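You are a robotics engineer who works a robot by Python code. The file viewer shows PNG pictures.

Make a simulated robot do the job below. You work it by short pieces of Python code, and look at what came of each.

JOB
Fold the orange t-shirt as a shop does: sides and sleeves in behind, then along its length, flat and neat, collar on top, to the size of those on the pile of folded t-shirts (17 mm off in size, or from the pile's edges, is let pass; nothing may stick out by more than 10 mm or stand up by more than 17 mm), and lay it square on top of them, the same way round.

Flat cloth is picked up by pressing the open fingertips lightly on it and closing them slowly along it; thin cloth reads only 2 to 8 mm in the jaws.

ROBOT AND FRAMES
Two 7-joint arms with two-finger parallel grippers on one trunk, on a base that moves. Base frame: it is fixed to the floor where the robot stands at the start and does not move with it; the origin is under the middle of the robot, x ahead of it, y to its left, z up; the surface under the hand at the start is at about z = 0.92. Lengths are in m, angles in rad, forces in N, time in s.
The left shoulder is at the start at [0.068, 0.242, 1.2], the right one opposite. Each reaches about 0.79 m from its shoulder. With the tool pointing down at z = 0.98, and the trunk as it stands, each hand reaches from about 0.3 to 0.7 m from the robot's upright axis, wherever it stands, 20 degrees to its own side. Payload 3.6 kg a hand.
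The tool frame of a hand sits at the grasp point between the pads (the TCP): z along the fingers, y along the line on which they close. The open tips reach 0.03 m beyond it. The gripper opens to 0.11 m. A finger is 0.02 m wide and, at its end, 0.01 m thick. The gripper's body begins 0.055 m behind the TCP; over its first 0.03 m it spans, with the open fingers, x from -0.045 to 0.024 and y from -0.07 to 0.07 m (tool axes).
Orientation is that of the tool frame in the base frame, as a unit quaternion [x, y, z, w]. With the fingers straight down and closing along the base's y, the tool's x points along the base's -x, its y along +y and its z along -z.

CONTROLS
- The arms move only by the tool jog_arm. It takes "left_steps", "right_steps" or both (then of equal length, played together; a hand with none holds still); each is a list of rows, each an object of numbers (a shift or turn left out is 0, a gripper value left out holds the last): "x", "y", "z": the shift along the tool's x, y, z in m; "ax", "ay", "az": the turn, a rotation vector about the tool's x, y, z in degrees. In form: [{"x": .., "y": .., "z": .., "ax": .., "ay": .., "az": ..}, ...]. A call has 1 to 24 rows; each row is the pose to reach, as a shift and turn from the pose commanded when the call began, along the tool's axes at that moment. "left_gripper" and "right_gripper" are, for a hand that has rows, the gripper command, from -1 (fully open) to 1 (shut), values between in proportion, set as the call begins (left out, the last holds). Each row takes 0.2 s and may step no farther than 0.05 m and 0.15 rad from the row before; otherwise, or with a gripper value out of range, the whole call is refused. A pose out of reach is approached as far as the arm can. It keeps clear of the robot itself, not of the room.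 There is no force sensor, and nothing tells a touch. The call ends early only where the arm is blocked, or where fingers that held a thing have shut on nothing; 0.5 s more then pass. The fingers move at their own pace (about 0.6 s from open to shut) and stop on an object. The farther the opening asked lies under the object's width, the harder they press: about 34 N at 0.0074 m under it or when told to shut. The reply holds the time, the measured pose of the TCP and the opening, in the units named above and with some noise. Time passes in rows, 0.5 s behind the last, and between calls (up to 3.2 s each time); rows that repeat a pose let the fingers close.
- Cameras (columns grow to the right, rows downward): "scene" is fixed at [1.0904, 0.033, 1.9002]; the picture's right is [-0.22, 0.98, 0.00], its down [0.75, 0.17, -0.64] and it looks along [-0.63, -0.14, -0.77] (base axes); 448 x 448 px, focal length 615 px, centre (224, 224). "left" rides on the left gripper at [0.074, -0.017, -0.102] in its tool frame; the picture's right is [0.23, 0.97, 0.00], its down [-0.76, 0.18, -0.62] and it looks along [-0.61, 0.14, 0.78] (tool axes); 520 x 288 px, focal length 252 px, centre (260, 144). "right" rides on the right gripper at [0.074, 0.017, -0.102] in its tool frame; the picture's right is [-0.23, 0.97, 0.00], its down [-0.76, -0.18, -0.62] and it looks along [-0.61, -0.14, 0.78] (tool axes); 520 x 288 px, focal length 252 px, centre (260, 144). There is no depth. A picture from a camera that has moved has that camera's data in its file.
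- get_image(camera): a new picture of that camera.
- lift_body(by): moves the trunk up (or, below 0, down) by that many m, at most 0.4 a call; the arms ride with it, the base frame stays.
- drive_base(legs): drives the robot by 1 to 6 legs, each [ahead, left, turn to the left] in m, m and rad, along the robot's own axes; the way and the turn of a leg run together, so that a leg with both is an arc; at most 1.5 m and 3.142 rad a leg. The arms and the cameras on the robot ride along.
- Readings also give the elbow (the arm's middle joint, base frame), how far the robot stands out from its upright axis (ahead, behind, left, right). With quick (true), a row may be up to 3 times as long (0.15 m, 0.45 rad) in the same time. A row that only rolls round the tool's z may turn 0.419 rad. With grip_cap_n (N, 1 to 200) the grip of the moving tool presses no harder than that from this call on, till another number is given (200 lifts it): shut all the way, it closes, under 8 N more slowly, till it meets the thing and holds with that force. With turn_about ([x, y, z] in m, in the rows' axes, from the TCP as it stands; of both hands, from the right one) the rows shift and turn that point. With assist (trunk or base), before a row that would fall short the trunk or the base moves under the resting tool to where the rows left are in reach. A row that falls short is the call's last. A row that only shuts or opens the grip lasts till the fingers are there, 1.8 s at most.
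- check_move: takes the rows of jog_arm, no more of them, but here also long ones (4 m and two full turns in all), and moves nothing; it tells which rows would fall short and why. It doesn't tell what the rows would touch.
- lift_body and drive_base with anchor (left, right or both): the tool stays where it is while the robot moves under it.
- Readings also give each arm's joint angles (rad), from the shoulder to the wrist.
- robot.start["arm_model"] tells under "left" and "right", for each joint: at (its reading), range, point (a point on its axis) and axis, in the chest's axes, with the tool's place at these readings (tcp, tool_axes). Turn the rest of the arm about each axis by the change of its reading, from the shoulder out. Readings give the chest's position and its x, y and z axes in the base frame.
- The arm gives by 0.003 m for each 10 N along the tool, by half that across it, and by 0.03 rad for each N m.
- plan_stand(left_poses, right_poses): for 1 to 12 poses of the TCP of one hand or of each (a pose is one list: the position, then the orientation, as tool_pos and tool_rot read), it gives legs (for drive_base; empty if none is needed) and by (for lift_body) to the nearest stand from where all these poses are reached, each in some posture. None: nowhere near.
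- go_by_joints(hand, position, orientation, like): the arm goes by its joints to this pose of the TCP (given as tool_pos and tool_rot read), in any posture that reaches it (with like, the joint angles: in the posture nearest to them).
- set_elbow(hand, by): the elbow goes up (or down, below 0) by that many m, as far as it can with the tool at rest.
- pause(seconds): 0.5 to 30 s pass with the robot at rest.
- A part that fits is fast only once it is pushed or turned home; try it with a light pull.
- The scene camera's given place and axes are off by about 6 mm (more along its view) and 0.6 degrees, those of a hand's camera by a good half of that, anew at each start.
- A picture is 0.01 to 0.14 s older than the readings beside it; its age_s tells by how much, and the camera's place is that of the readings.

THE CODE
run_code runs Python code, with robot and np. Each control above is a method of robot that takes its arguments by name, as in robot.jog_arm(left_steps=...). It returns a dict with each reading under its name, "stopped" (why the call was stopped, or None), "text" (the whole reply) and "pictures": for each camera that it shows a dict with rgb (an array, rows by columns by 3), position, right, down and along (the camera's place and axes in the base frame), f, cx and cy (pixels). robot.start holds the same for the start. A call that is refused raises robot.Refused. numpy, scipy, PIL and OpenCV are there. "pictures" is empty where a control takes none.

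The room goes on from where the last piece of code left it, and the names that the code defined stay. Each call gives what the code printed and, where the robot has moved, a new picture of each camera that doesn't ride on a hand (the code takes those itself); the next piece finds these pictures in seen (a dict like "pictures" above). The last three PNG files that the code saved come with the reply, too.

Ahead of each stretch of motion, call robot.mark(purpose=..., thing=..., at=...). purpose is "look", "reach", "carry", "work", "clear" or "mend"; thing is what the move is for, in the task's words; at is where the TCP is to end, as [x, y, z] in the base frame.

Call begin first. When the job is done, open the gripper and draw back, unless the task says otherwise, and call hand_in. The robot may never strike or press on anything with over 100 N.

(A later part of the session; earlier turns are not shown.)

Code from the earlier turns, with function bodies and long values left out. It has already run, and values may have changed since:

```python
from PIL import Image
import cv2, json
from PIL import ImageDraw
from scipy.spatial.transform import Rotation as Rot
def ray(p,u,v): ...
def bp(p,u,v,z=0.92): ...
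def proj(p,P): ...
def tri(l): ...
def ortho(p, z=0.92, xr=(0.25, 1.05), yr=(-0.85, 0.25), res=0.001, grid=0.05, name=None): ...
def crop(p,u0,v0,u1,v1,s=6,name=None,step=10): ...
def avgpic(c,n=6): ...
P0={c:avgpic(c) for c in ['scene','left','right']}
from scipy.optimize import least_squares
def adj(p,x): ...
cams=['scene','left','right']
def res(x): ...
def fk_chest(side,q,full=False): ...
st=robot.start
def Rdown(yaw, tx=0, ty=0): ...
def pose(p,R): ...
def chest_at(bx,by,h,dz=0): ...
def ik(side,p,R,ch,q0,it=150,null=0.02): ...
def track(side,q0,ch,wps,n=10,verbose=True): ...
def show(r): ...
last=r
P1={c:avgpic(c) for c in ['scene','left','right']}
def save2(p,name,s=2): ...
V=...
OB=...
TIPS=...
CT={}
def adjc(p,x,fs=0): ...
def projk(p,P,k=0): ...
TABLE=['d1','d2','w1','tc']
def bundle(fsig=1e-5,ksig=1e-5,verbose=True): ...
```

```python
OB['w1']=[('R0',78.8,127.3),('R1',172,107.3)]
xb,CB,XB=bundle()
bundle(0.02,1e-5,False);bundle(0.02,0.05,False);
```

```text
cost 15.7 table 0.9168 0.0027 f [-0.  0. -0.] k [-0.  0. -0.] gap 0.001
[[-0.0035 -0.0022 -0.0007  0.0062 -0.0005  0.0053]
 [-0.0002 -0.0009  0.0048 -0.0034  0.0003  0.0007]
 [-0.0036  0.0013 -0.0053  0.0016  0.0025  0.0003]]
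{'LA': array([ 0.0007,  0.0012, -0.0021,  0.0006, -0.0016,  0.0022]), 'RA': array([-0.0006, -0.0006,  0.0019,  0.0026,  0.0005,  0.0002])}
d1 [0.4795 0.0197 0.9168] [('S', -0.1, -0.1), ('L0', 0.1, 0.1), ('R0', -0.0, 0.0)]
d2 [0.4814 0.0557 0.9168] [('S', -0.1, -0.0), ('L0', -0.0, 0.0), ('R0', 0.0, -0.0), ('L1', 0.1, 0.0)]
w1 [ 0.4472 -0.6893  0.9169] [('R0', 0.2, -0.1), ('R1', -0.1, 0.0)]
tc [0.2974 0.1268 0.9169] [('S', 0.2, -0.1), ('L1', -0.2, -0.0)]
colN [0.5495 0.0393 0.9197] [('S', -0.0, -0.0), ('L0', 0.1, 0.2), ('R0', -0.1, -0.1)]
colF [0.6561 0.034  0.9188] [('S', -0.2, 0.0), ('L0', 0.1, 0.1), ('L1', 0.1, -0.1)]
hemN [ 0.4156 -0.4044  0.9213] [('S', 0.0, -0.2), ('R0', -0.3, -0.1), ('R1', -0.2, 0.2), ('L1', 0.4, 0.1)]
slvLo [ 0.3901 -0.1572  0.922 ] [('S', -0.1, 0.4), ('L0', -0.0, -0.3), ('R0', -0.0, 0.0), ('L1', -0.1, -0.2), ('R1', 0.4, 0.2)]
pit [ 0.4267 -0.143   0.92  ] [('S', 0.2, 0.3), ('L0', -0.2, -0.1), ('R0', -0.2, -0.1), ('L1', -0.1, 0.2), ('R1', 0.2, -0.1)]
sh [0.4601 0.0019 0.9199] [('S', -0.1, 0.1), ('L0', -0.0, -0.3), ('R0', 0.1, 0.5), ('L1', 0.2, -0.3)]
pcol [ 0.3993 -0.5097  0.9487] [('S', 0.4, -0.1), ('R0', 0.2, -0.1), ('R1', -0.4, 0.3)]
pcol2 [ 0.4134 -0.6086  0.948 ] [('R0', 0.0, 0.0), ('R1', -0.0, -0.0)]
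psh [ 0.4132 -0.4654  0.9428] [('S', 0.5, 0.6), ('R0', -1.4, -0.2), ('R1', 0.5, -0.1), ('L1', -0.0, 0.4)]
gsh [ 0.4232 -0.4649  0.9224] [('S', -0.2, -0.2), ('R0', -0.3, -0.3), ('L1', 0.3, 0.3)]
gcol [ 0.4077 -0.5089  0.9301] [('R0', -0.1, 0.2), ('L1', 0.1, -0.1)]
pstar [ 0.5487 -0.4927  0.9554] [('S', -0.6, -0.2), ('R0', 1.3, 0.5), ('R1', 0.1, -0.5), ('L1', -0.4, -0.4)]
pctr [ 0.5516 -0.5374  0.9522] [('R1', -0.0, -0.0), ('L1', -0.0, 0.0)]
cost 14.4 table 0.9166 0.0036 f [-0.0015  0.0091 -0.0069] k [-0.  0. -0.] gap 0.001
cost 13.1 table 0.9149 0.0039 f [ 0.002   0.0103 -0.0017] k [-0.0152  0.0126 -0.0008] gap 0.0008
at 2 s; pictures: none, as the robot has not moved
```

```python
ortho(CB['R1'],z=0.947,xr=(0.36,0.68),yr=(-0.70,-0.38),res=0.0004,grid=0.02,name='a.png')
S=CB['S']
SP={n:bp(S,u,v,0.920) for n,(u,v) in dict(hemN=(86.3,255.2),hemF=(7,407.3),pitF=(150,446.5),pitN=(211.8,282.2),slvLo=(209.3,265.3),slvHi=(260.5,253),shN=(283.6,310.2),colN=(296.8,356.4),colF=(284.8,412.5),neck=(280.5,384),nkN=(292,349.5),nkF=(278,416.5)).items()}
O=(SP['hemN']+SP['hemF'])/2; A=(SP['colN']+SP['colF'])/2-O; A/=np.linalg.norm(A); B=np.array([A[1],-A[0],0])
print(O,A,B)
for n,p in SP.items(): print(n,p.round(4),'a %.4f b %.4f'%((p-O)@A,(p-O)@B))
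print('slvHi L1',bp(CB['L1'],360.5,27,0.921))
pc={n:bp(CB['R1'],u,v,z) for n,(u,v,z) in dict(c1=(254.3,71,0.9487),c2=(201,91,0.948),hemL=(281,72,0.943),shL=(282,79.5,0.95),fL=(309,157.5,0.946),fR=(234.5,176.5,0.946),fM=(270,169.3,0.947),shR=(189,110,0.947),mR=(210,142,0.947),mL=(294.5,115,0.947)).items()}
th=np.radians(7.5); PA=np.array([np.cos(th),np.sin(th),0]); PB=np.array([-PA[1],PA[0],0])
for n,p in pc.items(): print(n,p.round(4),'u %.4f v %.4f'%(p@PA,p@PB))
```

```text
[ 0.58055457 -0.41302472  0.92      ] [0.05013629 0.99874239 0.        ] [ 0.99874239 -0.05013629  0.        ]
hemN [ 0.4152 -0.4049  0.92  ] a -0.0002 b -0.1656
hemF [ 0.7459 -0.4212  0.92  ] a 0.0002 b 0.1656
pitF [ 0.7584 -0.1682  0.92  ] a 0.2534 b 0.1654
pitN [ 0.4262 -0.1436  0.92  ] a 0.2614 b -0.1677
slvLo [ 0.3877 -0.1576  0.92  ] a 0.2454 b -0.2055
slvHi [ 0.3361 -0.0639  0.92  ] a 0.3364 b -0.2617
shN [0.4598 0.002  0.92  ] a 0.4085 b -0.1414
colN [0.5497 0.0394 0.92  ] a 0.4503 b -0.0535
colF [0.6565 0.0343 0.92  ] a 0.4505 b 0.0535
neck [0.6077 0.0194 0.92  ] a 0.4332 b 0.0055
nkN [0.538  0.0292 0.92  ] a 0.4395 b -0.0647
nkF [0.6657 0.0243 0.92  ] a 0.4411 b 0.0631
slvHi L1 [ 0.33842054 -0.06466224  0.921     ]
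c1 [ 0.399  -0.5089  0.9487] u 0.3291 v -0.5567
c2 [ 0.4135 -0.6086  0.948 ] u 0.3305 v -0.6574
hemL [ 0.413  -0.4663  0.943 ] u 0.3486 v -0.5163
shL [ 0.4234 -0.4669  0.95  ] u 0.3588 v -0.5182
fL [ 0.6133 -0.4417  0.946 ] u 0.5504 v -0.5180
fR [ 0.6336 -0.6141  0.946 ] u 0.5480 v -0.6915
fM [ 0.6282 -0.53    0.947 ] u 0.5537 v -0.6075
shR [ 0.4452 -0.6449  0.947 ] u 0.3572 v -0.6975
mR [ 0.5252 -0.6333  0.947 ] u 0.4380 v -0.6964
mL [ 0.4997 -0.4565  0.947 ] u 0.4359 v -0.5178
at 2 s; pictures: a.png
```

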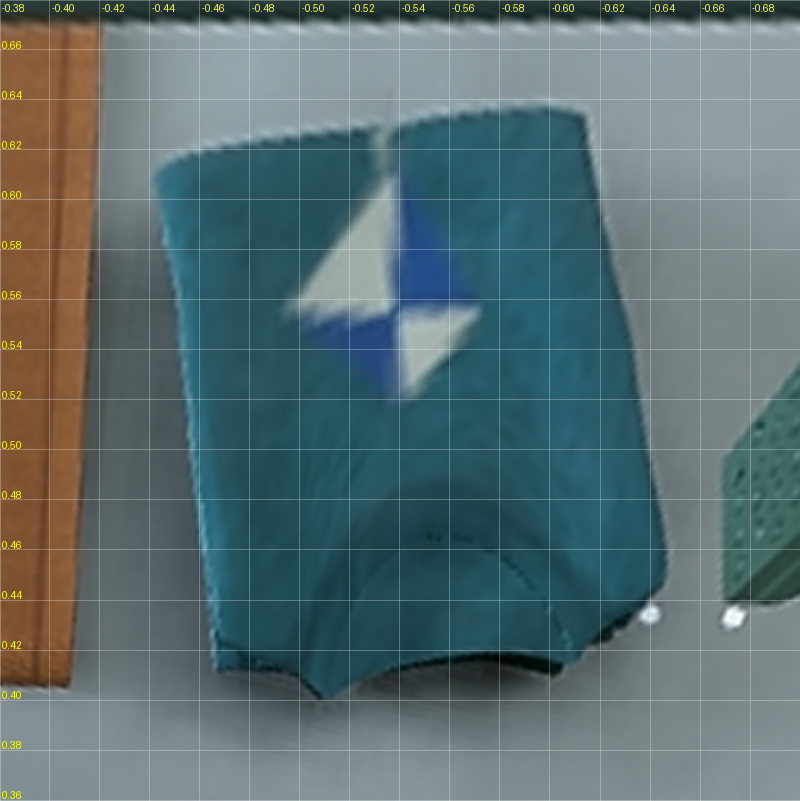

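```python
ZT=0.917; UP=np.array([0,0,1.])
CMD={}
def sync(r,sides=('left','right')):
    for sd in sides: CMD[sd]=(np.array(r[sd+'_tool_pos'],float),Rot.from_quat(r[sd+'_tool_rot']).as_matrix())
sync(last)
def rows(sd,path):
    p0,R0=CMD[sd]; out=[]
    for p,R in path:
        d=R0.T@(np.array(p)-p0); a=np.degrees(Rot.from_matrix(R0.T@R).as_rotvec())
        out.append(dict(x=float(d[0]),y=float(d[1]),z=float(d[2]),ax=float(a[0]),ay=float(a[1]),az=float(a[2])))
    return out
def gcmd(w): return float(np.clip(1-2*w/0.11,-1,1))
def stepmax(sd,path):
    pp=[CMD[sd]]+list(path)
    return max(np.linalg.norm(np.array(b[0])-a[0]) for a,b in zip(pp,pp[1:])),max(Rot.from_matrix(a[1].T@b[1]).magnitude() for a,b in zip(pp,pp[1:]))
def check(L=None,R=None):
    kw={}
    if L: kw['left_steps']=rows('left',L); print('L step',np.round(stepmax('left',L),3))
    if R: kw['right_steps']=rows('right',R); print('R step',np.round(stepmax('right',R),3))
    t=robot.check_move(**kw)['text']; print(t); return t
def go(L=None,R=None,wl=None,wr=None,quiet=False,**kw):
    global last
    if L: kw['left_steps']=rows('left',L)
    if R: kw['right_steps']=rows('right',R)
    if wl is not None: kw['left_gripper']=gcmd(wl)
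    if wr is not None: kw['right_gripper']=gcmd(wr)
    r=robot.jog_arm(**kw); last=r
    if L: CMD['left']=(np.array(L[-1][0],float),L[-1][1])
    if R: CMD['right']=(np.array(R[-1][0],float),R[-1][1])
    s='t %.1f'%r['time_s']
    for sd in ['left','right']:
        e=np.array(r[sd+'_tool_pos'])-CMD[sd][0]; er=np.degrees(Rot.from_matrix(Rot.from_quat(r[sd+'_tool_rot']).as_matrix()@CMD[sd][1].T).as_rotvec())
        s+=' | %s %s err(mm) %s rot %s w %.4f'%(sd[0],r[sd+'_tool_pos'],(e*1000).round(1),er.round(1),r[sd+'_gripper_width'])
    print(s)
    extra=[k for k in r if k not in robot.start and k not in ('text','pictures')]
    if r['stopped'] or extra: print('STOPPED',r['stopped'],{k:r[k] for k in extra})
    return r
def ease(n,k=0.25):
    # trapezoid speed profile, n rows
    t=np.linspace(0,1,2001); v=np.minimum(1,np.minimum(t,1-t)/k); s=np.cumsum(v); s/=s[-1]
    return np.interp(np.arange(1,n+1)/n,t,s)
def bez(pts,s):
    pts=[np.array(p,float) for p in pts]
    while len(pts)>1: pts=[a+(b-a)*s for a,b in zip(pts,pts[1:])]
    return pts[0]
def line(sd,p1,R1,n,via=(),start=None,k=0.25):
    p0,R0=start or CMD[sd]; rv=Rot.from_matrix(R0.T@R1).as_rotvec()
    return [(bez([p0,*via,p1],s),R0@Rot.from_rotvec(rv*s).as_matrix()) for s in ease(n,k)]
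def hold(sd,n=1): return [CMD[sd]]*n
def ab(a,b,z,o=None):
    p=(O if o is None else o)+A*a+B*b; p[2]=z; return p
cuffmid=(np.array([0.3895,-0.1573,0])+np.array([0.3375,-0.0643,0]))/2
nL=np.array([np.cos(np.radians(29)),np.sin(np.radians(29)),0])
gL=cuffmid+nL*0.025; gL[2]=0.995
gR=ab(0.025,-0.1656+0.025,0.995)
L=line('left',gL,Rdown(-61),16); R=line('right',gR,Rdown(-92.9),16)
print(gL,gR); check(L,R)
```

```text
[ 0.38536549 -0.09867976  0.995     ] [ 0.44138479 -0.38100699  0.995     ]
L step [0.021 0.088]
R step [0.024 0.135]
every row is in reach
at 2 s; pictures: scene
```

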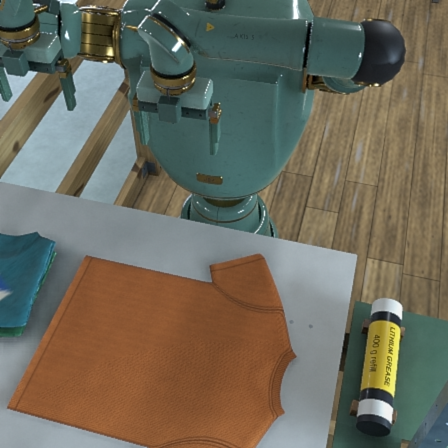

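```python
robot.mark(purpose='reach',thing='orange t-shirt, near sleeve and hem corner',at=[0.385,-0.099,0.947])
r=go(L,R,wl=0.042,wr=0.042); show(r)
P2={c:avgpic(c) for c in ['scene','left','right']}
save2(P2['left'],'a.png');save2(P2['right'],'b.png')
```

```text
t 6.3 | l [0.3852, -0.099, 0.9957] err(mm) [-0.2 -0.3  0.7] rot [ 0.  -0.   0.2] w 0.0421 | r [0.4406, -0.3817, 0.9951] err(mm) [-0.8 -0.7  0.1] rot [0.  0.3 0.1] w 0.0417
STOPPED None {"left joints allow a turn about the tool's z of": [4.538, -2.618], "right joints allow a turn about the tool's z of": [4.363, -2.269]}
time_s 6.3
left_tool_pos [0.3852, -0.099, 0.9957]
left_tool_rot [0.506, 0.862, 0.0, 0.0]
left_gripper_width 0.0421
left_joint angles [1.607, 0.616, -1.508, 2.133, 2.157, -1.979, 1.101]
left_elbow [0.3379, 0.1869, 1.1742]
right_tool_pos [0.4406, -0.3817, 0.9951]
right_tool_rot [0.724, 0.69, -0.002, -0.002]
right_gripper_width 0.0417
right_joint angles [1.564, 0.74, -1.442, 1.976, -2.321, 2.016, -0.965]
right_elbow [0.3169, -0.6419, 1.167]
robot x, y, heading [0.0003, -0.2114, 0.001]
chest position [0.0492, -0.2119, 1.2017]
stopped None
at 6 s; pictures: scene, a.png, b.png
```

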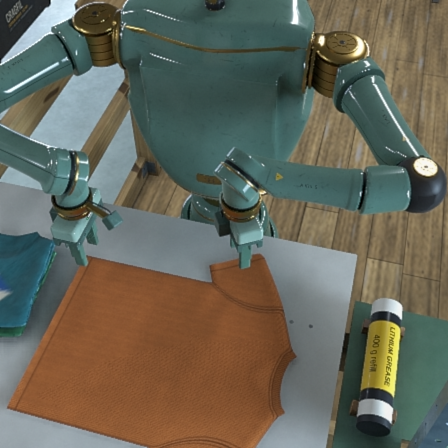

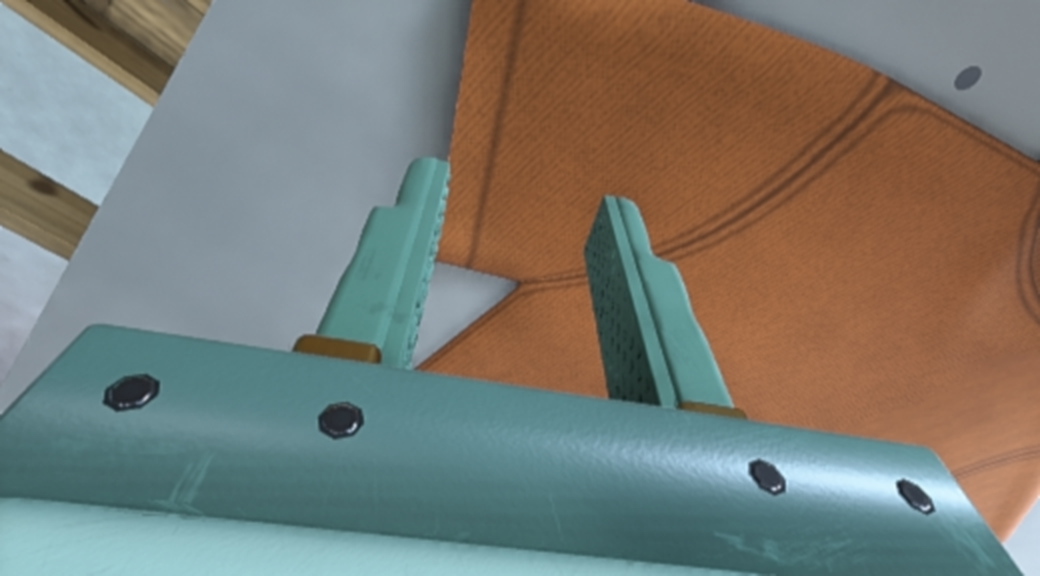

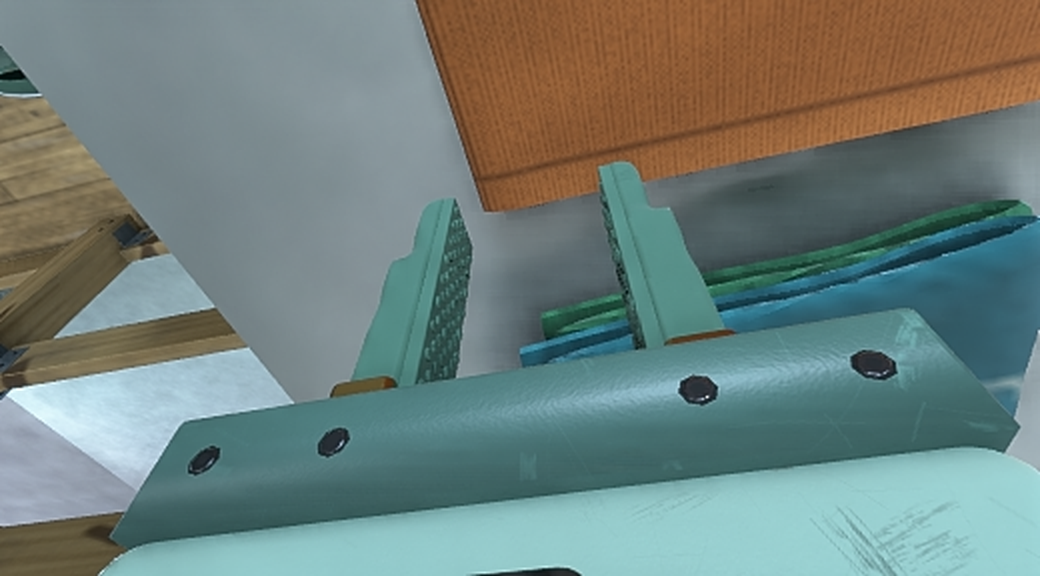

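```python
V['L2']=('left',P2['left'],'LB');V['R2']=('right',P2['right'],'RB')
OB['d1'].append(('L2',483.8,38.8));OB['pit'].append(('L2',260,142));OB['sh'].append(('L2',446,40.3))
OB['hemN'].append(('R2',241.8,105.3));OB['gsh'].append(('R2',271,159));OB['psh'].append(('R2',260,176))
xb,CB,XB=bundle()
def hc(p,sd):
    i=cams.index(sd); return adjc(p,xb[6*i:6*i+6],xb[18+i])
def foot(p,sd,pos,R,w,z,name,s=2):
    q=hc(p,sd) if sd!='scene' else p; I=Image.fromarray(p['rgb']).resize((p['rgb'].shape[1]*s,p['rgb'].shape[0]*s),Image.LANCZOS); d=ImageDraw.Draw(I)
    for sg in (-1,1):
        P=[np.array(pos)+R@np.array([x,sg*y,0.03]) for x,y in [(0.01,w/2),(-0.01,w/2),(-0.01,w/2+0.01),(0.01,w/2+0.01),(0.01,w/2)]]
        P=np.array(P); P[:,2]=z
        d.line([tuple(u*s) for u in proj(q,P)],fill=(255,255,0))
    I.save(name)
foot(P2['left'],'left',*CMD['left'],0.042,0.92,'a.png');foot(P2['right'],'right',*CMD['right'],0.042,0.92,'b.png')
```

```text
cost 18.4 table 0.9179 0.0023 f [ 0.  0. -0.] k [-0.  0. -0.] gap 0.0009
[[-0.0034 -0.0024  0.      0.0064 -0.0007  0.0044]
 [-0.0002 -0.001   0.0051 -0.0033  0.0006  0.0003]
 [-0.0036  0.0013 -0.005   0.0013  0.0025  0.0003]]
{'LA': array([ 0.0007,  0.001 , -0.0015,  0.0008, -0.0019,  0.0022]), 'LB': array([ 0.0006,  0.0016, -0.0014,  0.0011,  0.0003,  0.0009]), 'RA': array([-0.0007, -0.0004,  0.0023,  0.0027,  0.0003,  0.0004]), 'RB': array([-0.0004, -0.0017,  0.0003, -0.001 ,  0.0004, -0.0002])}
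d1 [0.4794 0.0196 0.9179] [('S', -0.0, -0.0), ('L0', 0.1, 0.1), ('R0', 0.0, 0.0), ('L2', -0.1, -0.0)]
d2 [0.4812 0.0554 0.9178] [('S', -0.1, -0.0), ('L0', -0.0, 0.0), ('R0', 0.0, -0.0), ('L1', 0.1, 0.0)]
w1 [ 0.4473 -0.6885  0.9179] [('R0', 0.1, -0.1), ('R1', -0.1, 0.0)]
tc [0.2974 0.1263 0.9179] [('S', 0.2, -0.1), ('L1', -0.1, -0.0)]
colN [0.5492 0.0392 0.9207] [('S', -0.0, -0.0), ('L0', 0.1, 0.2), ('R0', -0.1, -0.2)]
colF [0.6557 0.0339 0.9198] [('S', -0.2, 0.0), ('L0', 0.1, 0.1), ('L1', 0.2, -0.1)]
hemN [ 0.4156 -0.4038  0.9217] [('S', 0.3, -0.1), ('R0', -0.2, -0.3), ('R1', -0.0, 0.0), ('L1', 0.7, -0.0), ('R2', 0.3, 0.4)]
slvLo [ 0.3901 -0.1572  0.9229] [('S', -0.1, 0.4), ('L0', -0.0, -0.3), ('R0', -0.1, 0.0), ('L1', -0.1, -0.1), ('R1', 0.4, 0.3)]
pit [ 0.4265 -0.1432  0.9213] [('S', 0.2, 0.1), ('L0', -0.5, -0.2), ('R0', -0.4, -0.0), ('L1', -0.2, 0.2), ('R1', 0.3, -0.1), ('L2', 0.3, -0.2)]
sh [0.4599 0.0016 0.9207] [('S', -0.2, 0.1), ('L0', -0.1, -0.4), ('R0', -0.0, 0.4), ('L1', 0.2, -0.4), ('L2', 0.2, 0.0)]
pcol [ 0.3995 -0.5093  0.9493] [('S', 0.4, -0.1), ('R0', 0.2, -0.1), ('R1', -0.4, 0.3)]
pcol2 [ 0.4136 -0.6081  0.9487] [('R0', 0.0, 0.0), ('R1', -0.0, -0.0)]
psh [ 0.4133 -0.4651  0.9433] [('S', 0.6, 0.6), ('R0', -1.4, -0.2), ('R1', 0.5, -0.1), ('L1', 0.1, 0.3), ('R2', 0.0, 0.1)]
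gsh [ 0.4238 -0.4649  0.9234] [('S', -0.5, -0.2), ('R0', -0.4, 0.0), ('L1', 0.0, 0.5), ('R2', -0.4, -0.3)]
gcol [ 0.4079 -0.5084  0.9309] [('R0', -0.1, 0.2), ('L1', 0.1, -0.1)]
pstar [ 0.5488 -0.4923  0.956 ] [('S', -0.6, -0.2), ('R0', 1.3, 0.5), ('R1', 0.1, -0.5), ('L1', -0.3, -0.4)]
pctr [ 0.5516 -0.537   0.953 ] [('R1', -0.0, -0.0), ('L1', -0.0, 0.0)]
at 6 s; pictures: a.png, b.png
```

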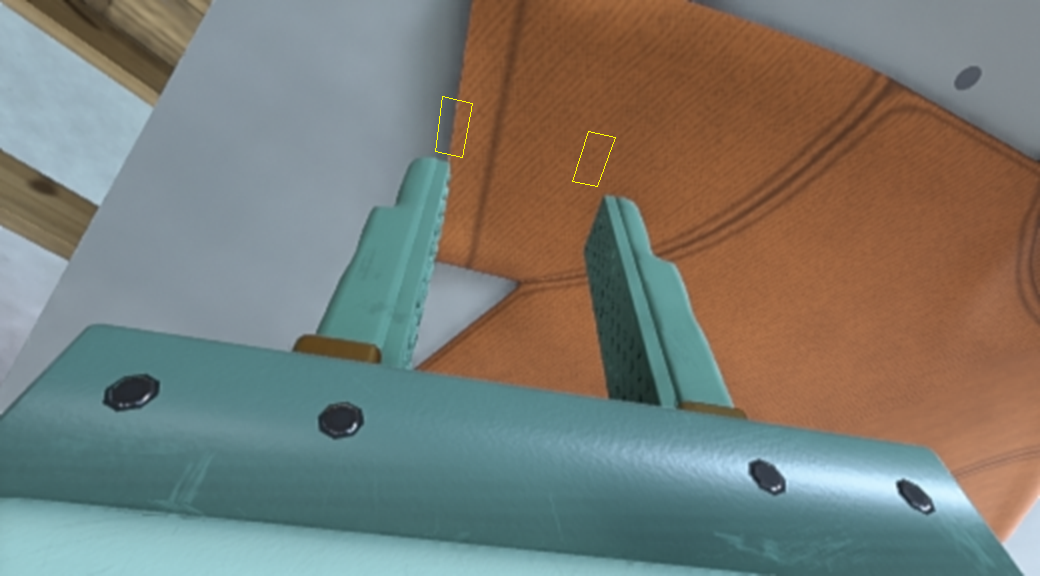

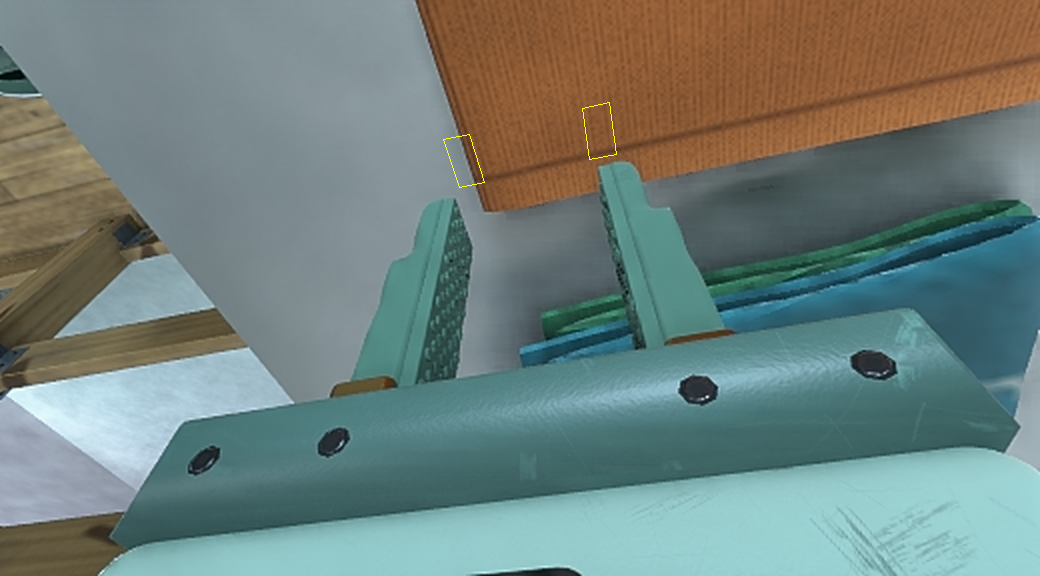

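```python
def go(L=None,R=None,wl=None,wr=None,**kw):
    global last
    if L: kw['left_steps']=rows('left',L)
    if R: kw['right_steps']=rows('right',R)
    if wl is not None: kw['left_gripper']=gcmd(wl)
    if wr is not None: kw['right_gripper']=gcmd(wr)
    r=robot.jog_arm(**kw); last=r
    if L: CMD['left']=(np.array(L[-1][0],float),L[-1][1])
    if R: CMD['right']=(np.array(R[-1][0],float),R[-1][1])
    s='t %.1f'%r['time_s']
    for sd in ['left','right']:
        e=np.array(r[sd+'_tool_pos'])-CMD[sd][0]; er=np.degrees(Rot.from_matrix(Rot.from_quat(r[sd+'_tool_rot']).as_matrix()@CMD[sd][1].T).as_rotvec())
        s+=' | %s %s err(mm) %s rot %s w %.4f'%(sd[0],r[sd+'_tool_pos'],(e*1000).round(1),er.round(1),r[sd+'_gripper_width'])
    print(s)
    extra=[k for k in r if k not in robot.start and k not in ('text','pictures') and 'joints allow' not in k]
    if r['stopped'] or extra: print('NOTE',r['stopped'],{k:r[k] for k in extra})
    return r
def snap(n=4):
    P={c:avgpic(c,n) for c in ['scene','left','right']}
    save2(P['left'],'a.png');save2(P['right'],'b.png');save2(P['scene'],'c.png'); return P
gL[2]=0.947; gR=ab(0.024,-0.1656+0.026,0.946)
r=go(line('left',gL,Rdown(-61),6,k=0.4),line('right',gR,Rdown(-92.9),6,k=0.4))
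P3=snap()
```

```text
t 7.9 | l [0.3848, -0.0995, 0.9515] err(mm) [-0.6 -0.8  4.5] rot [-0.1 -0.1  0.2] w 0.0417 | r [0.4413, -0.3827, 0.9494] err(mm) [-1.  -0.6  3.4] rot [ 0.1 -0.2 -0. ] w 0.0417
at 8 s; pictures: scene, a.png, b.png, c.png
```

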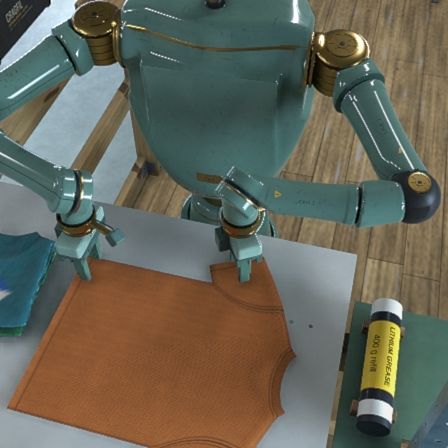

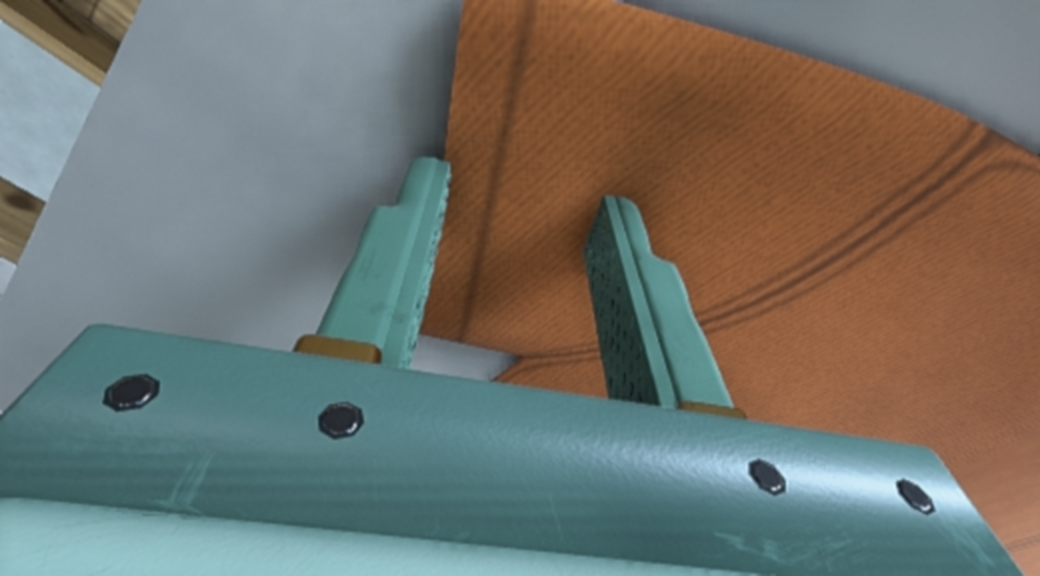

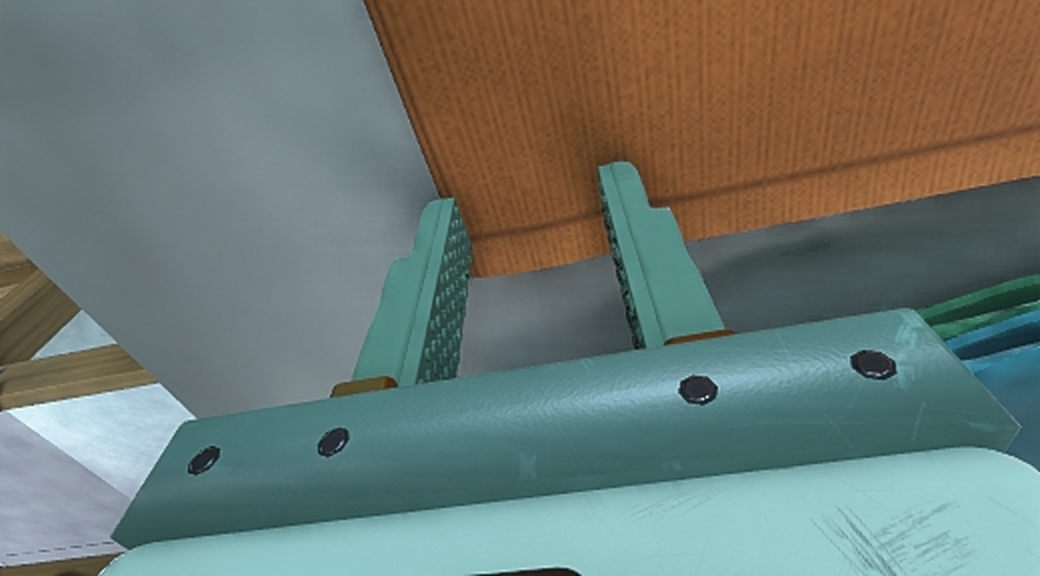

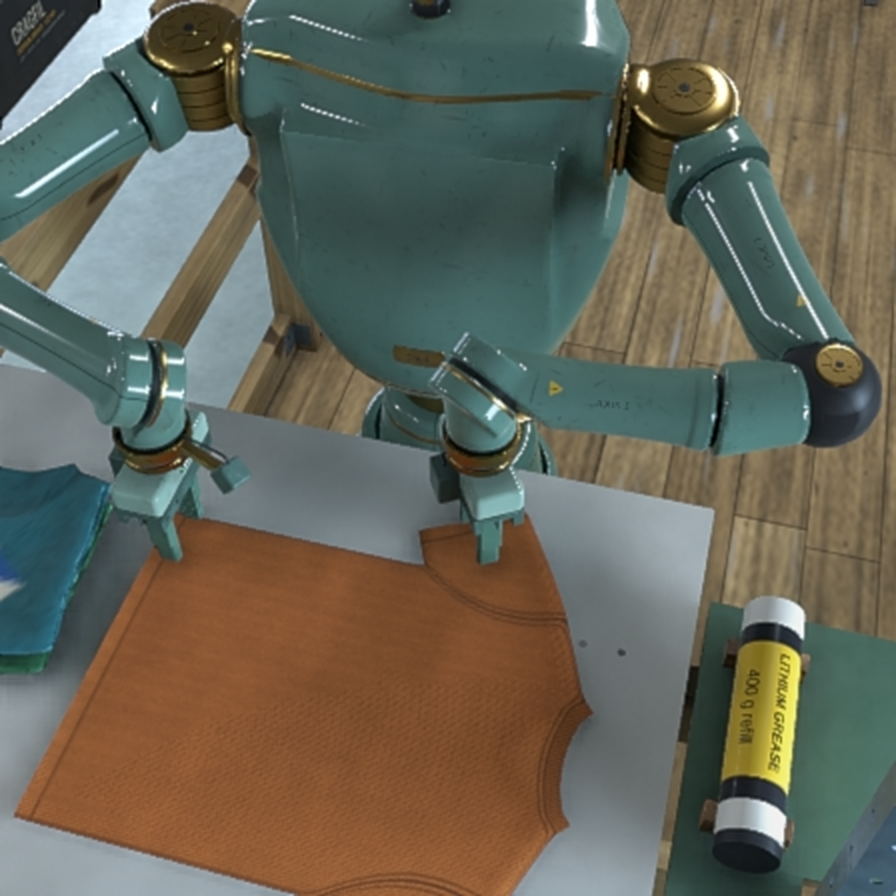

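```python
def shift(sd,d,n=1): 
    p,R=CMD[sd]; return [(p+np.array(d)*(i+1)/n,R) for i in range(n)]
robot.mark(purpose='work',thing='orange t-shirt, pinch near sleeve and hem corner',at=[0.385,-0.099,0.949])
r=go(shift('left',[0,0,0.0018]),shift('right',[0,0,0.0008]),wl=0.030,wr=0.030)
r=go(hold('left'),hold('right'),wl=0.018,wr=0.018)
P4=snap()
```

```text
t 8.7 | l [0.3848, -0.0993, 0.9516] err(mm) [-0.6 -0.6  2.8] rot [-0.4  0.1  0.1] w 0.0293 | r [0.4415, -0.3827, 0.9496] err(mm) [-0.8 -0.6  2.8] rot [-0.  -0.2 -0.1] w 0.0296
t 9.5 | l [0.385, -0.0995, 0.9516] err(mm) [-0.4 -0.8  2.8] rot [-0.   0.2 -0. ] w 0.0168 | r [0.4413, -0.3826, 0.9496] err(mm) [-1.  -0.5  2.8] rot [-0.1 -0.2 -0.1] w 0.0175
at 10 s; pictures: scene, a.png, b.png, c.png
```

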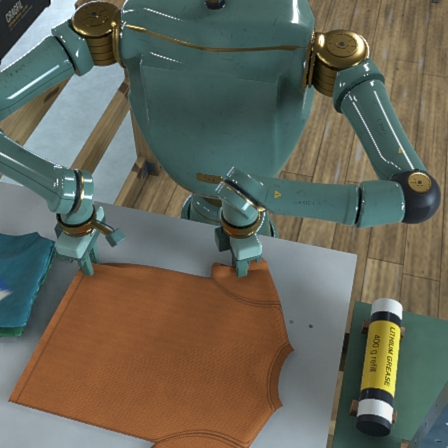

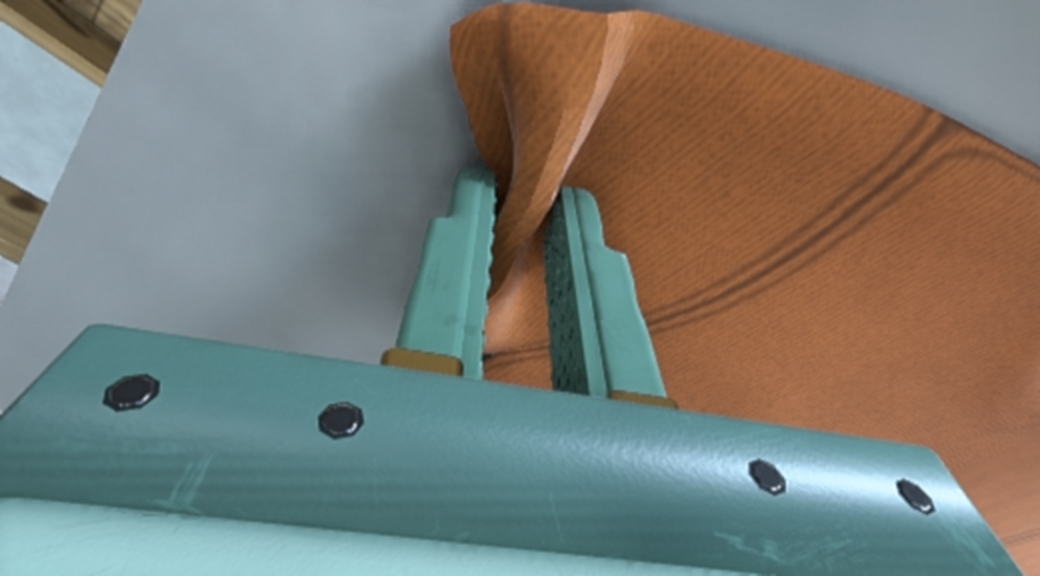

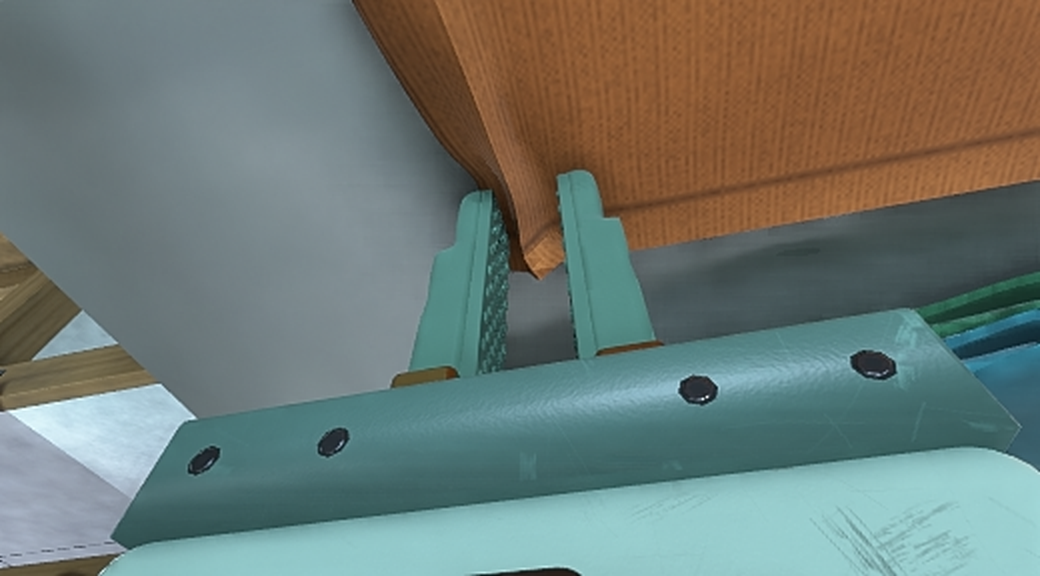

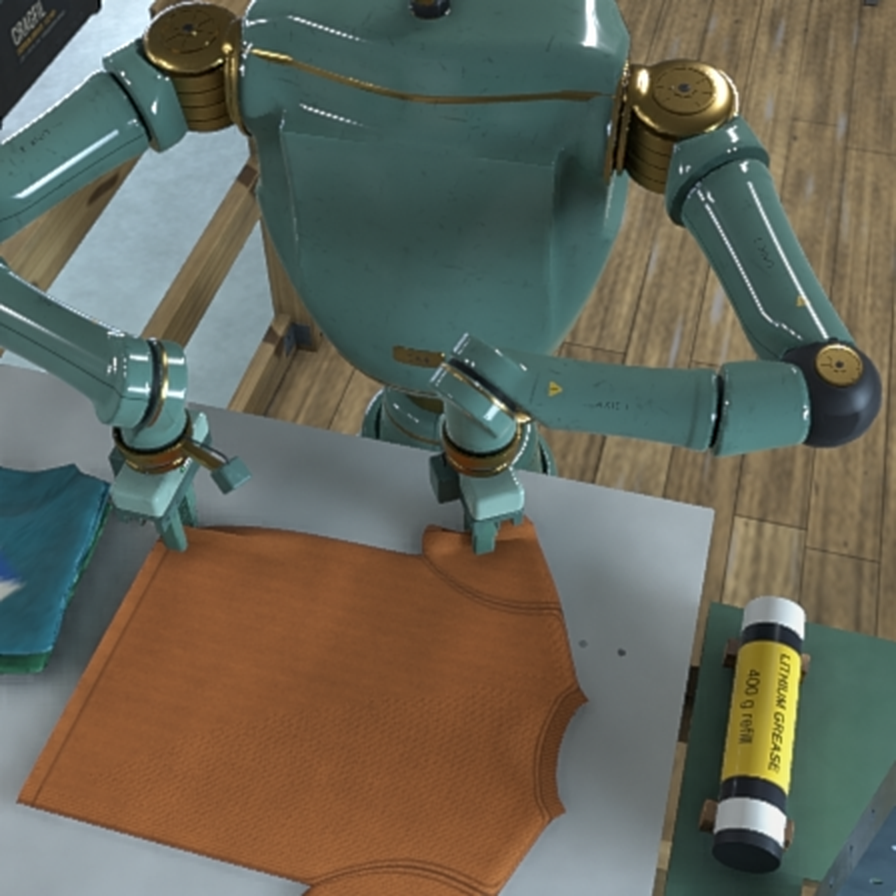

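```python
r=go(hold('left',2),hold('right',2),wl=0,wr=0)
def dragpath(sd,D=0.10,h=0.022,n=9):
    p,R=CMD[sd]; return line(sd,p-B*D+UP*h,R,n,via=[p+UP*h*1.1-B*0.005,p+UP*h-B*D*0.5])
L=dragpath('left');R=dragpath('right'); check(L,R)
P5=snap()
```

```text
t 11.1 | l [0.385, -0.0993, 0.9517] err(mm) [-0.4 -0.6  2.9] rot [-0.2 -0.1 -0.1] w 0.0035 | r [0.4412, -0.3824, 0.9498] err(mm) [-1.1 -0.3  3. ] rot [-0.1  0.1 -0.3] w 0.0035
L step [0.02 0.  ]
R step [0.02 0.  ]
every row is in reach
at 11 s; pictures: scene, a.png, b.png, c.png
```

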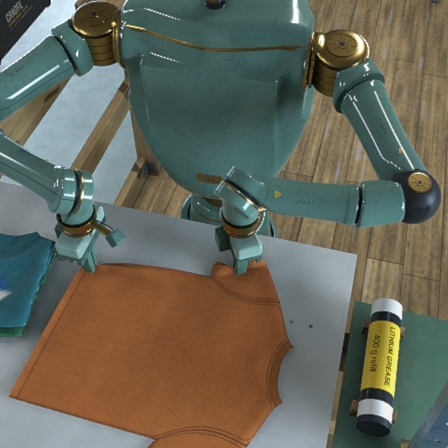

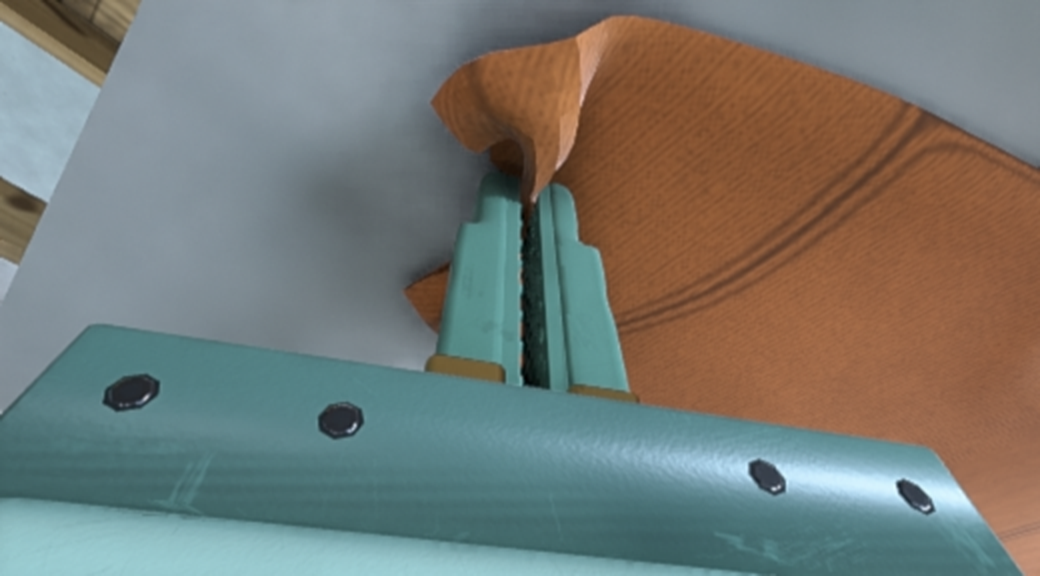

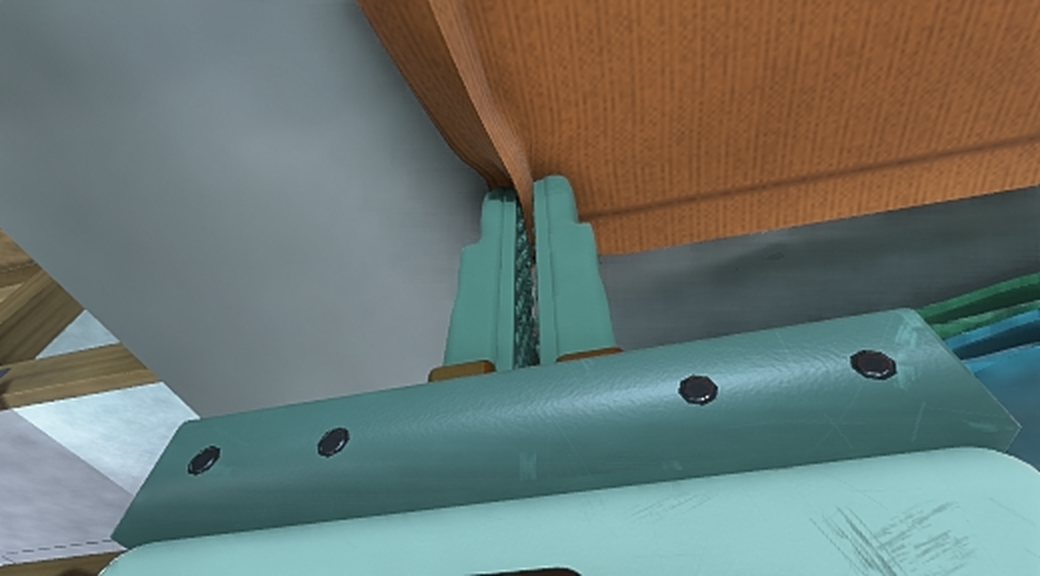

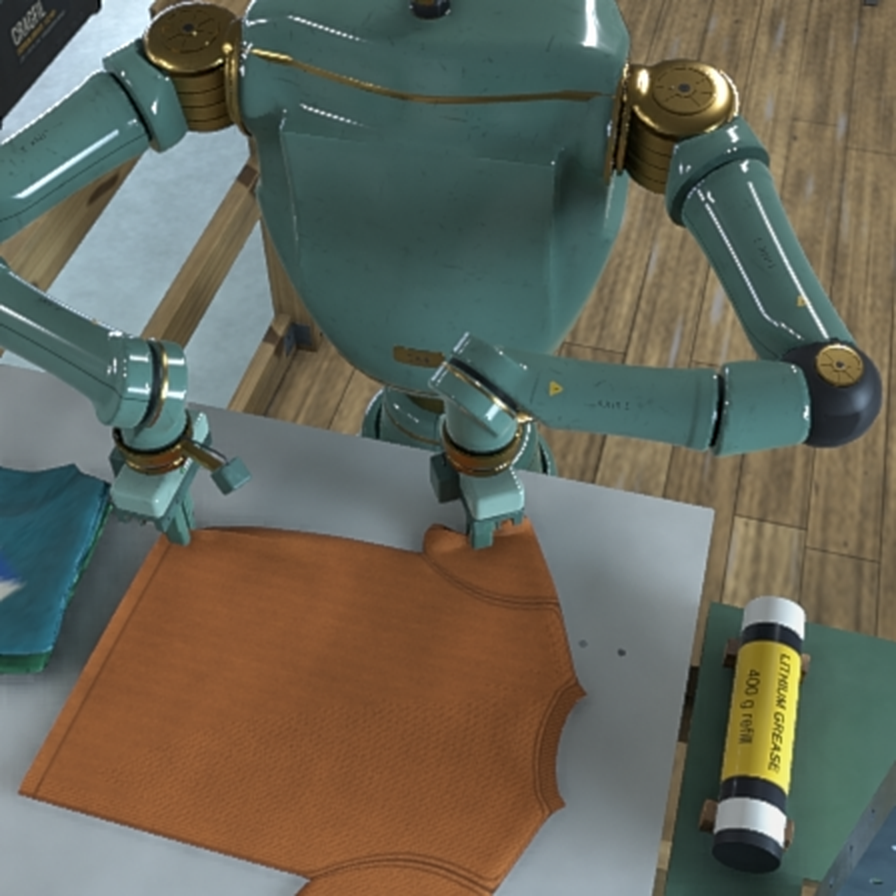

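```python
robot.mark(purpose='work',thing='orange t-shirt, draw it nearer by its near side',at=[float(v) for v in L[-1][0]])
r=go(L,R); show(r)
P6=snap()
ortho(adjc(P6['scene'],xb[:6]),z=0.921,xr=(0.2,0.82),yr=(-0.6,0.15),res=0.0007,name='c.png')
```

```text
t 13.4 | l [0.2854, -0.0943, 0.9711] err(mm) [-0.1 -0.6  0.3] rot [-0.   0.2 -0.1] w 0.0035 | r [0.3408, -0.3779, 0.9688] err(mm) [-1.7 -0.9  0. ] rot [0.  0.2 0.1] w 0.0035
time_s 13.4
left_tool_pos [0.2854, -0.0943, 0.9711]
left_tool_rot [0.508, 0.861, -0.001, -0.001]
left_gripper_width 0.0035
left_joint angles [1.546, 0.634, -1.587, 2.473, 2.044, -1.953, 1.408]
left_elbow [0.3331, 0.191, 1.1569]
right_tool_pos [0.3408, -0.3779, 0.9688]
right_tool_rot [0.724, 0.69, -0.001, -0.001]
right_gripper_width 0.0035
right_joint angles [1.454, 0.826, -1.459, 2.351, -2.407, 2.007, -0.677]
right_elbow [0.295, -0.6631, 1.145]
robot x, y, heading [0.0003, -0.2114, 0.001]
chest position [0.0489, -0.212, 1.2024]
stopped None
at 13 s; pictures: scene, a.png, b.png, c.png
```

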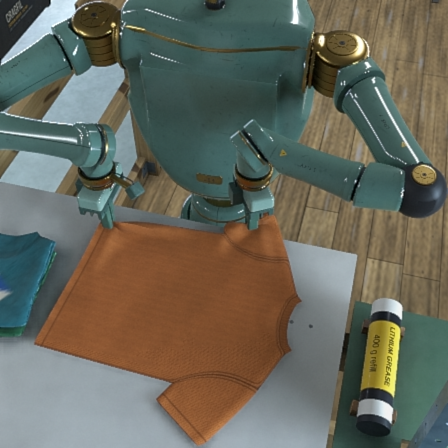

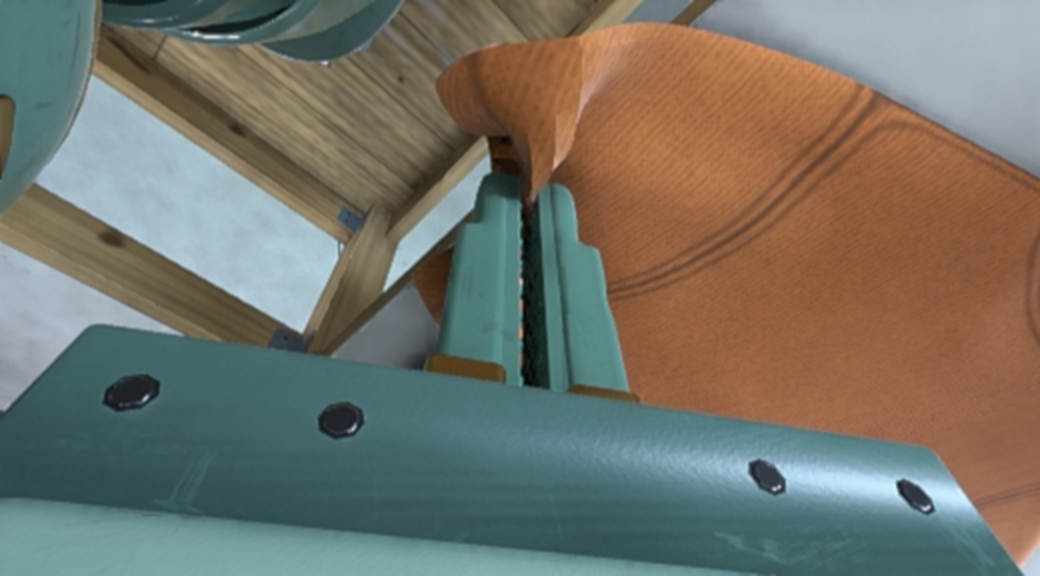

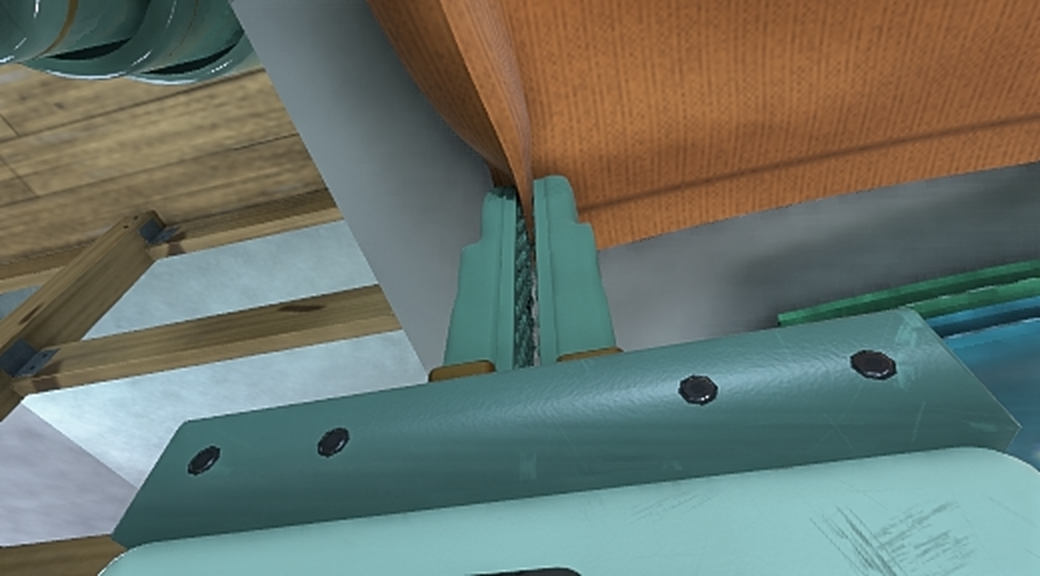

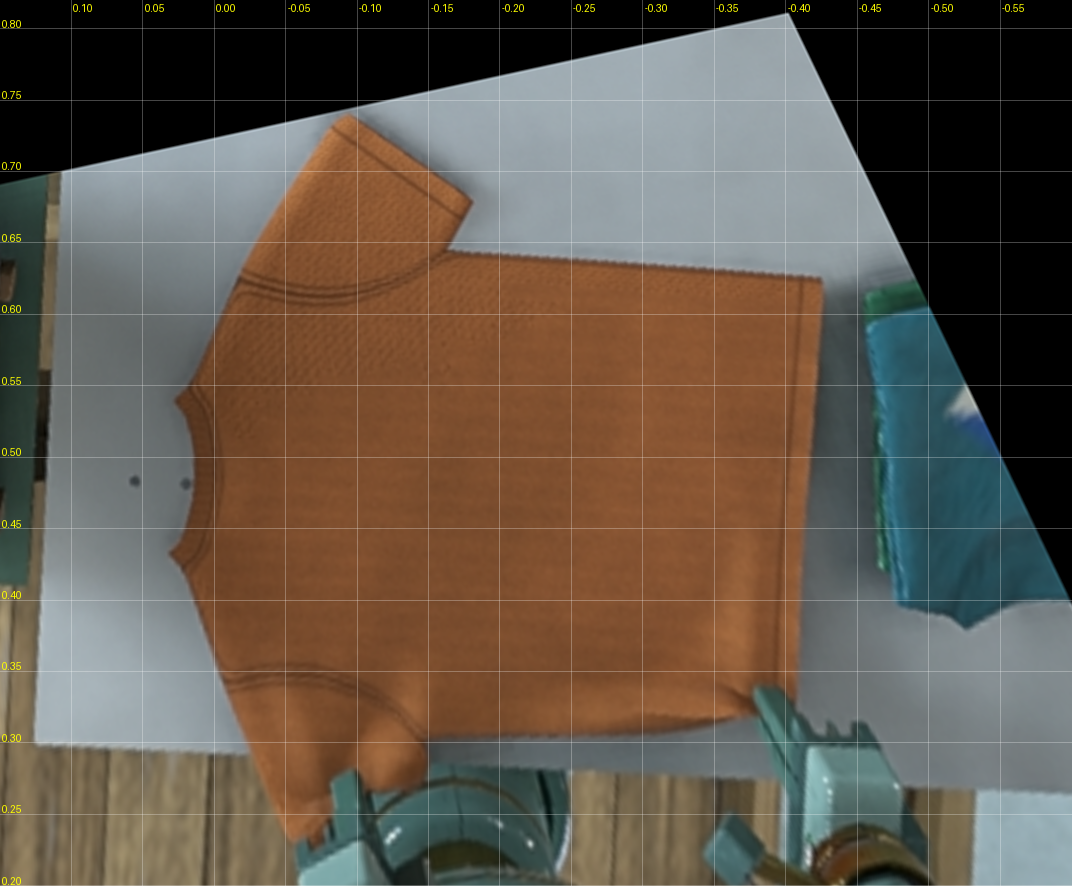

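```python
def sc(p): return adjc(p,xb[:6])
def orthoF(p,o,e1,e2,z,r1,r2,res=0.0006,grid=0.02,name=None,lab=1):
    # picture: right = -e1 , up = +e2
    s1=np.arange(r1[1],r1[0],-res); s2=np.arange(r2[1],r2[0],-res)
    S2,S1=np.meshgrid(s2,s1,indexing='ij')
    P=o+S1[...,None]*e1+S2[...,None]*e2; P[...,2]=z
    uv=proj(p,P); w=(P-np.array(p['position']))@np.array(p['along']); uv[w<0.01]=-100
    im=cv2.remap(np.ascontiguousarray(p['rgb']),(uv[...,0]-0.5).astype('f4'),(uv[...,1]-0.5).astype('f4'),cv2.INTER_CUBIC)
    if name:
        I=Image.fromarray(im); d=ImageDraw.Draw(I,'RGBA')
        for x in np.arange(np.ceil(r2[0]/grid)*grid,r2[1],grid):
            r=(r2[1]-x)/res; d.line([(0,r),(I.width,r)],fill=(255,255,255,50)); d.text((2,r-11),'%.2f'%x,fill=(255,255,0,255))
        for y in np.arange(np.ceil(r1[0]/grid)*grid,r1[1],grid):
            c=(r1[1]-y)/res; d.line([(c,0),(c,I.height)],fill=(255,255,255,50)); d.text((c+2,2),'%.2f'%y,fill=(255,255,0,255))
        I.save(name)
    return im,s1,s2
def omask(im):
    f=im.astype(float); return (f[...,0]-f[...,2])>0.18*f[...,0]+6
def edges(p,z=0.921,al=np.arange(0.01,0.45,0.03),br=(-0.17,0.28)):
    im,s1,s2=orthoF(p,O,A,B,z,(-0.03,0.48),br,0.0005); m=omask(im)
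    for a in al:
        j=np.argmin(abs(s1-a)); k=np.where(m[:,j])[0]
        if len(k): print('a %.3f b %.4f .. %.4f  w %.4f'%(a,s2[k[-1]],s2[k[0]],s2[k[0]]-s2[k[-1]]))
cm=np.array([0.486,0.0295,0.92]); ang=np.radians(3.4)
A=np.array([np.sin(ang),np.cos(ang),0]);B=np.array([A[1],-A[0],0]); O=cm-A*0.4504
orthoF(sc(P6['scene']),O,A,B,0.921,(-0.04,0.49),(-0.28,0.28),name='a.png'); edges(sc(P6['scene']),br=(-0.1,0.28))
def tipof(sd): p,R=CMD[sd]; return p+R[:,2]*0.03
def toab(p): return np.array([(p-O)@A,(p-O)@B,p[2]])
print(toab(tipof('left')),toab(tipof('right')))
```

```text
a 0.010 b -0.0995 .. 0.1660  w 0.2655
a 0.040 b -0.0995 .. 0.1670  w 0.2665
a 0.070 b -0.0995 .. 0.1675  w 0.2670
a 0.100 b -0.0995 .. 0.1680  w 0.2675
a 0.130 b -0.0995 .. 0.1685  w 0.2680
a 0.160 b -0.0995 .. 0.1685  w 0.2680
a 0.190 b -0.0995 .. 0.1690  w 0.2685
a 0.220 b -0.0995 .. 0.1690  w 0.2685
a 0.250 b -0.0995 .. 0.1690  w 0.2685
a 0.280 b -0.0995 .. 0.2240  w 0.3235
a 0.310 b -0.0995 .. 0.2425  w 0.3420
a 0.340 b -0.0995 .. 0.2600  w 0.3595
a 0.370 b -0.0995 .. 0.2260  w 0.3255
a 0.400 b -0.0995 .. 0.1715  w 0.2710
a 0.430 b -0.0845 .. 0.0970  w 0.1815
[ 0.31555922 -0.19285128  0.9408    ] [ 0.03606045 -0.11917764  0.9388    ]
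at 13 s; pictures: a.png
```

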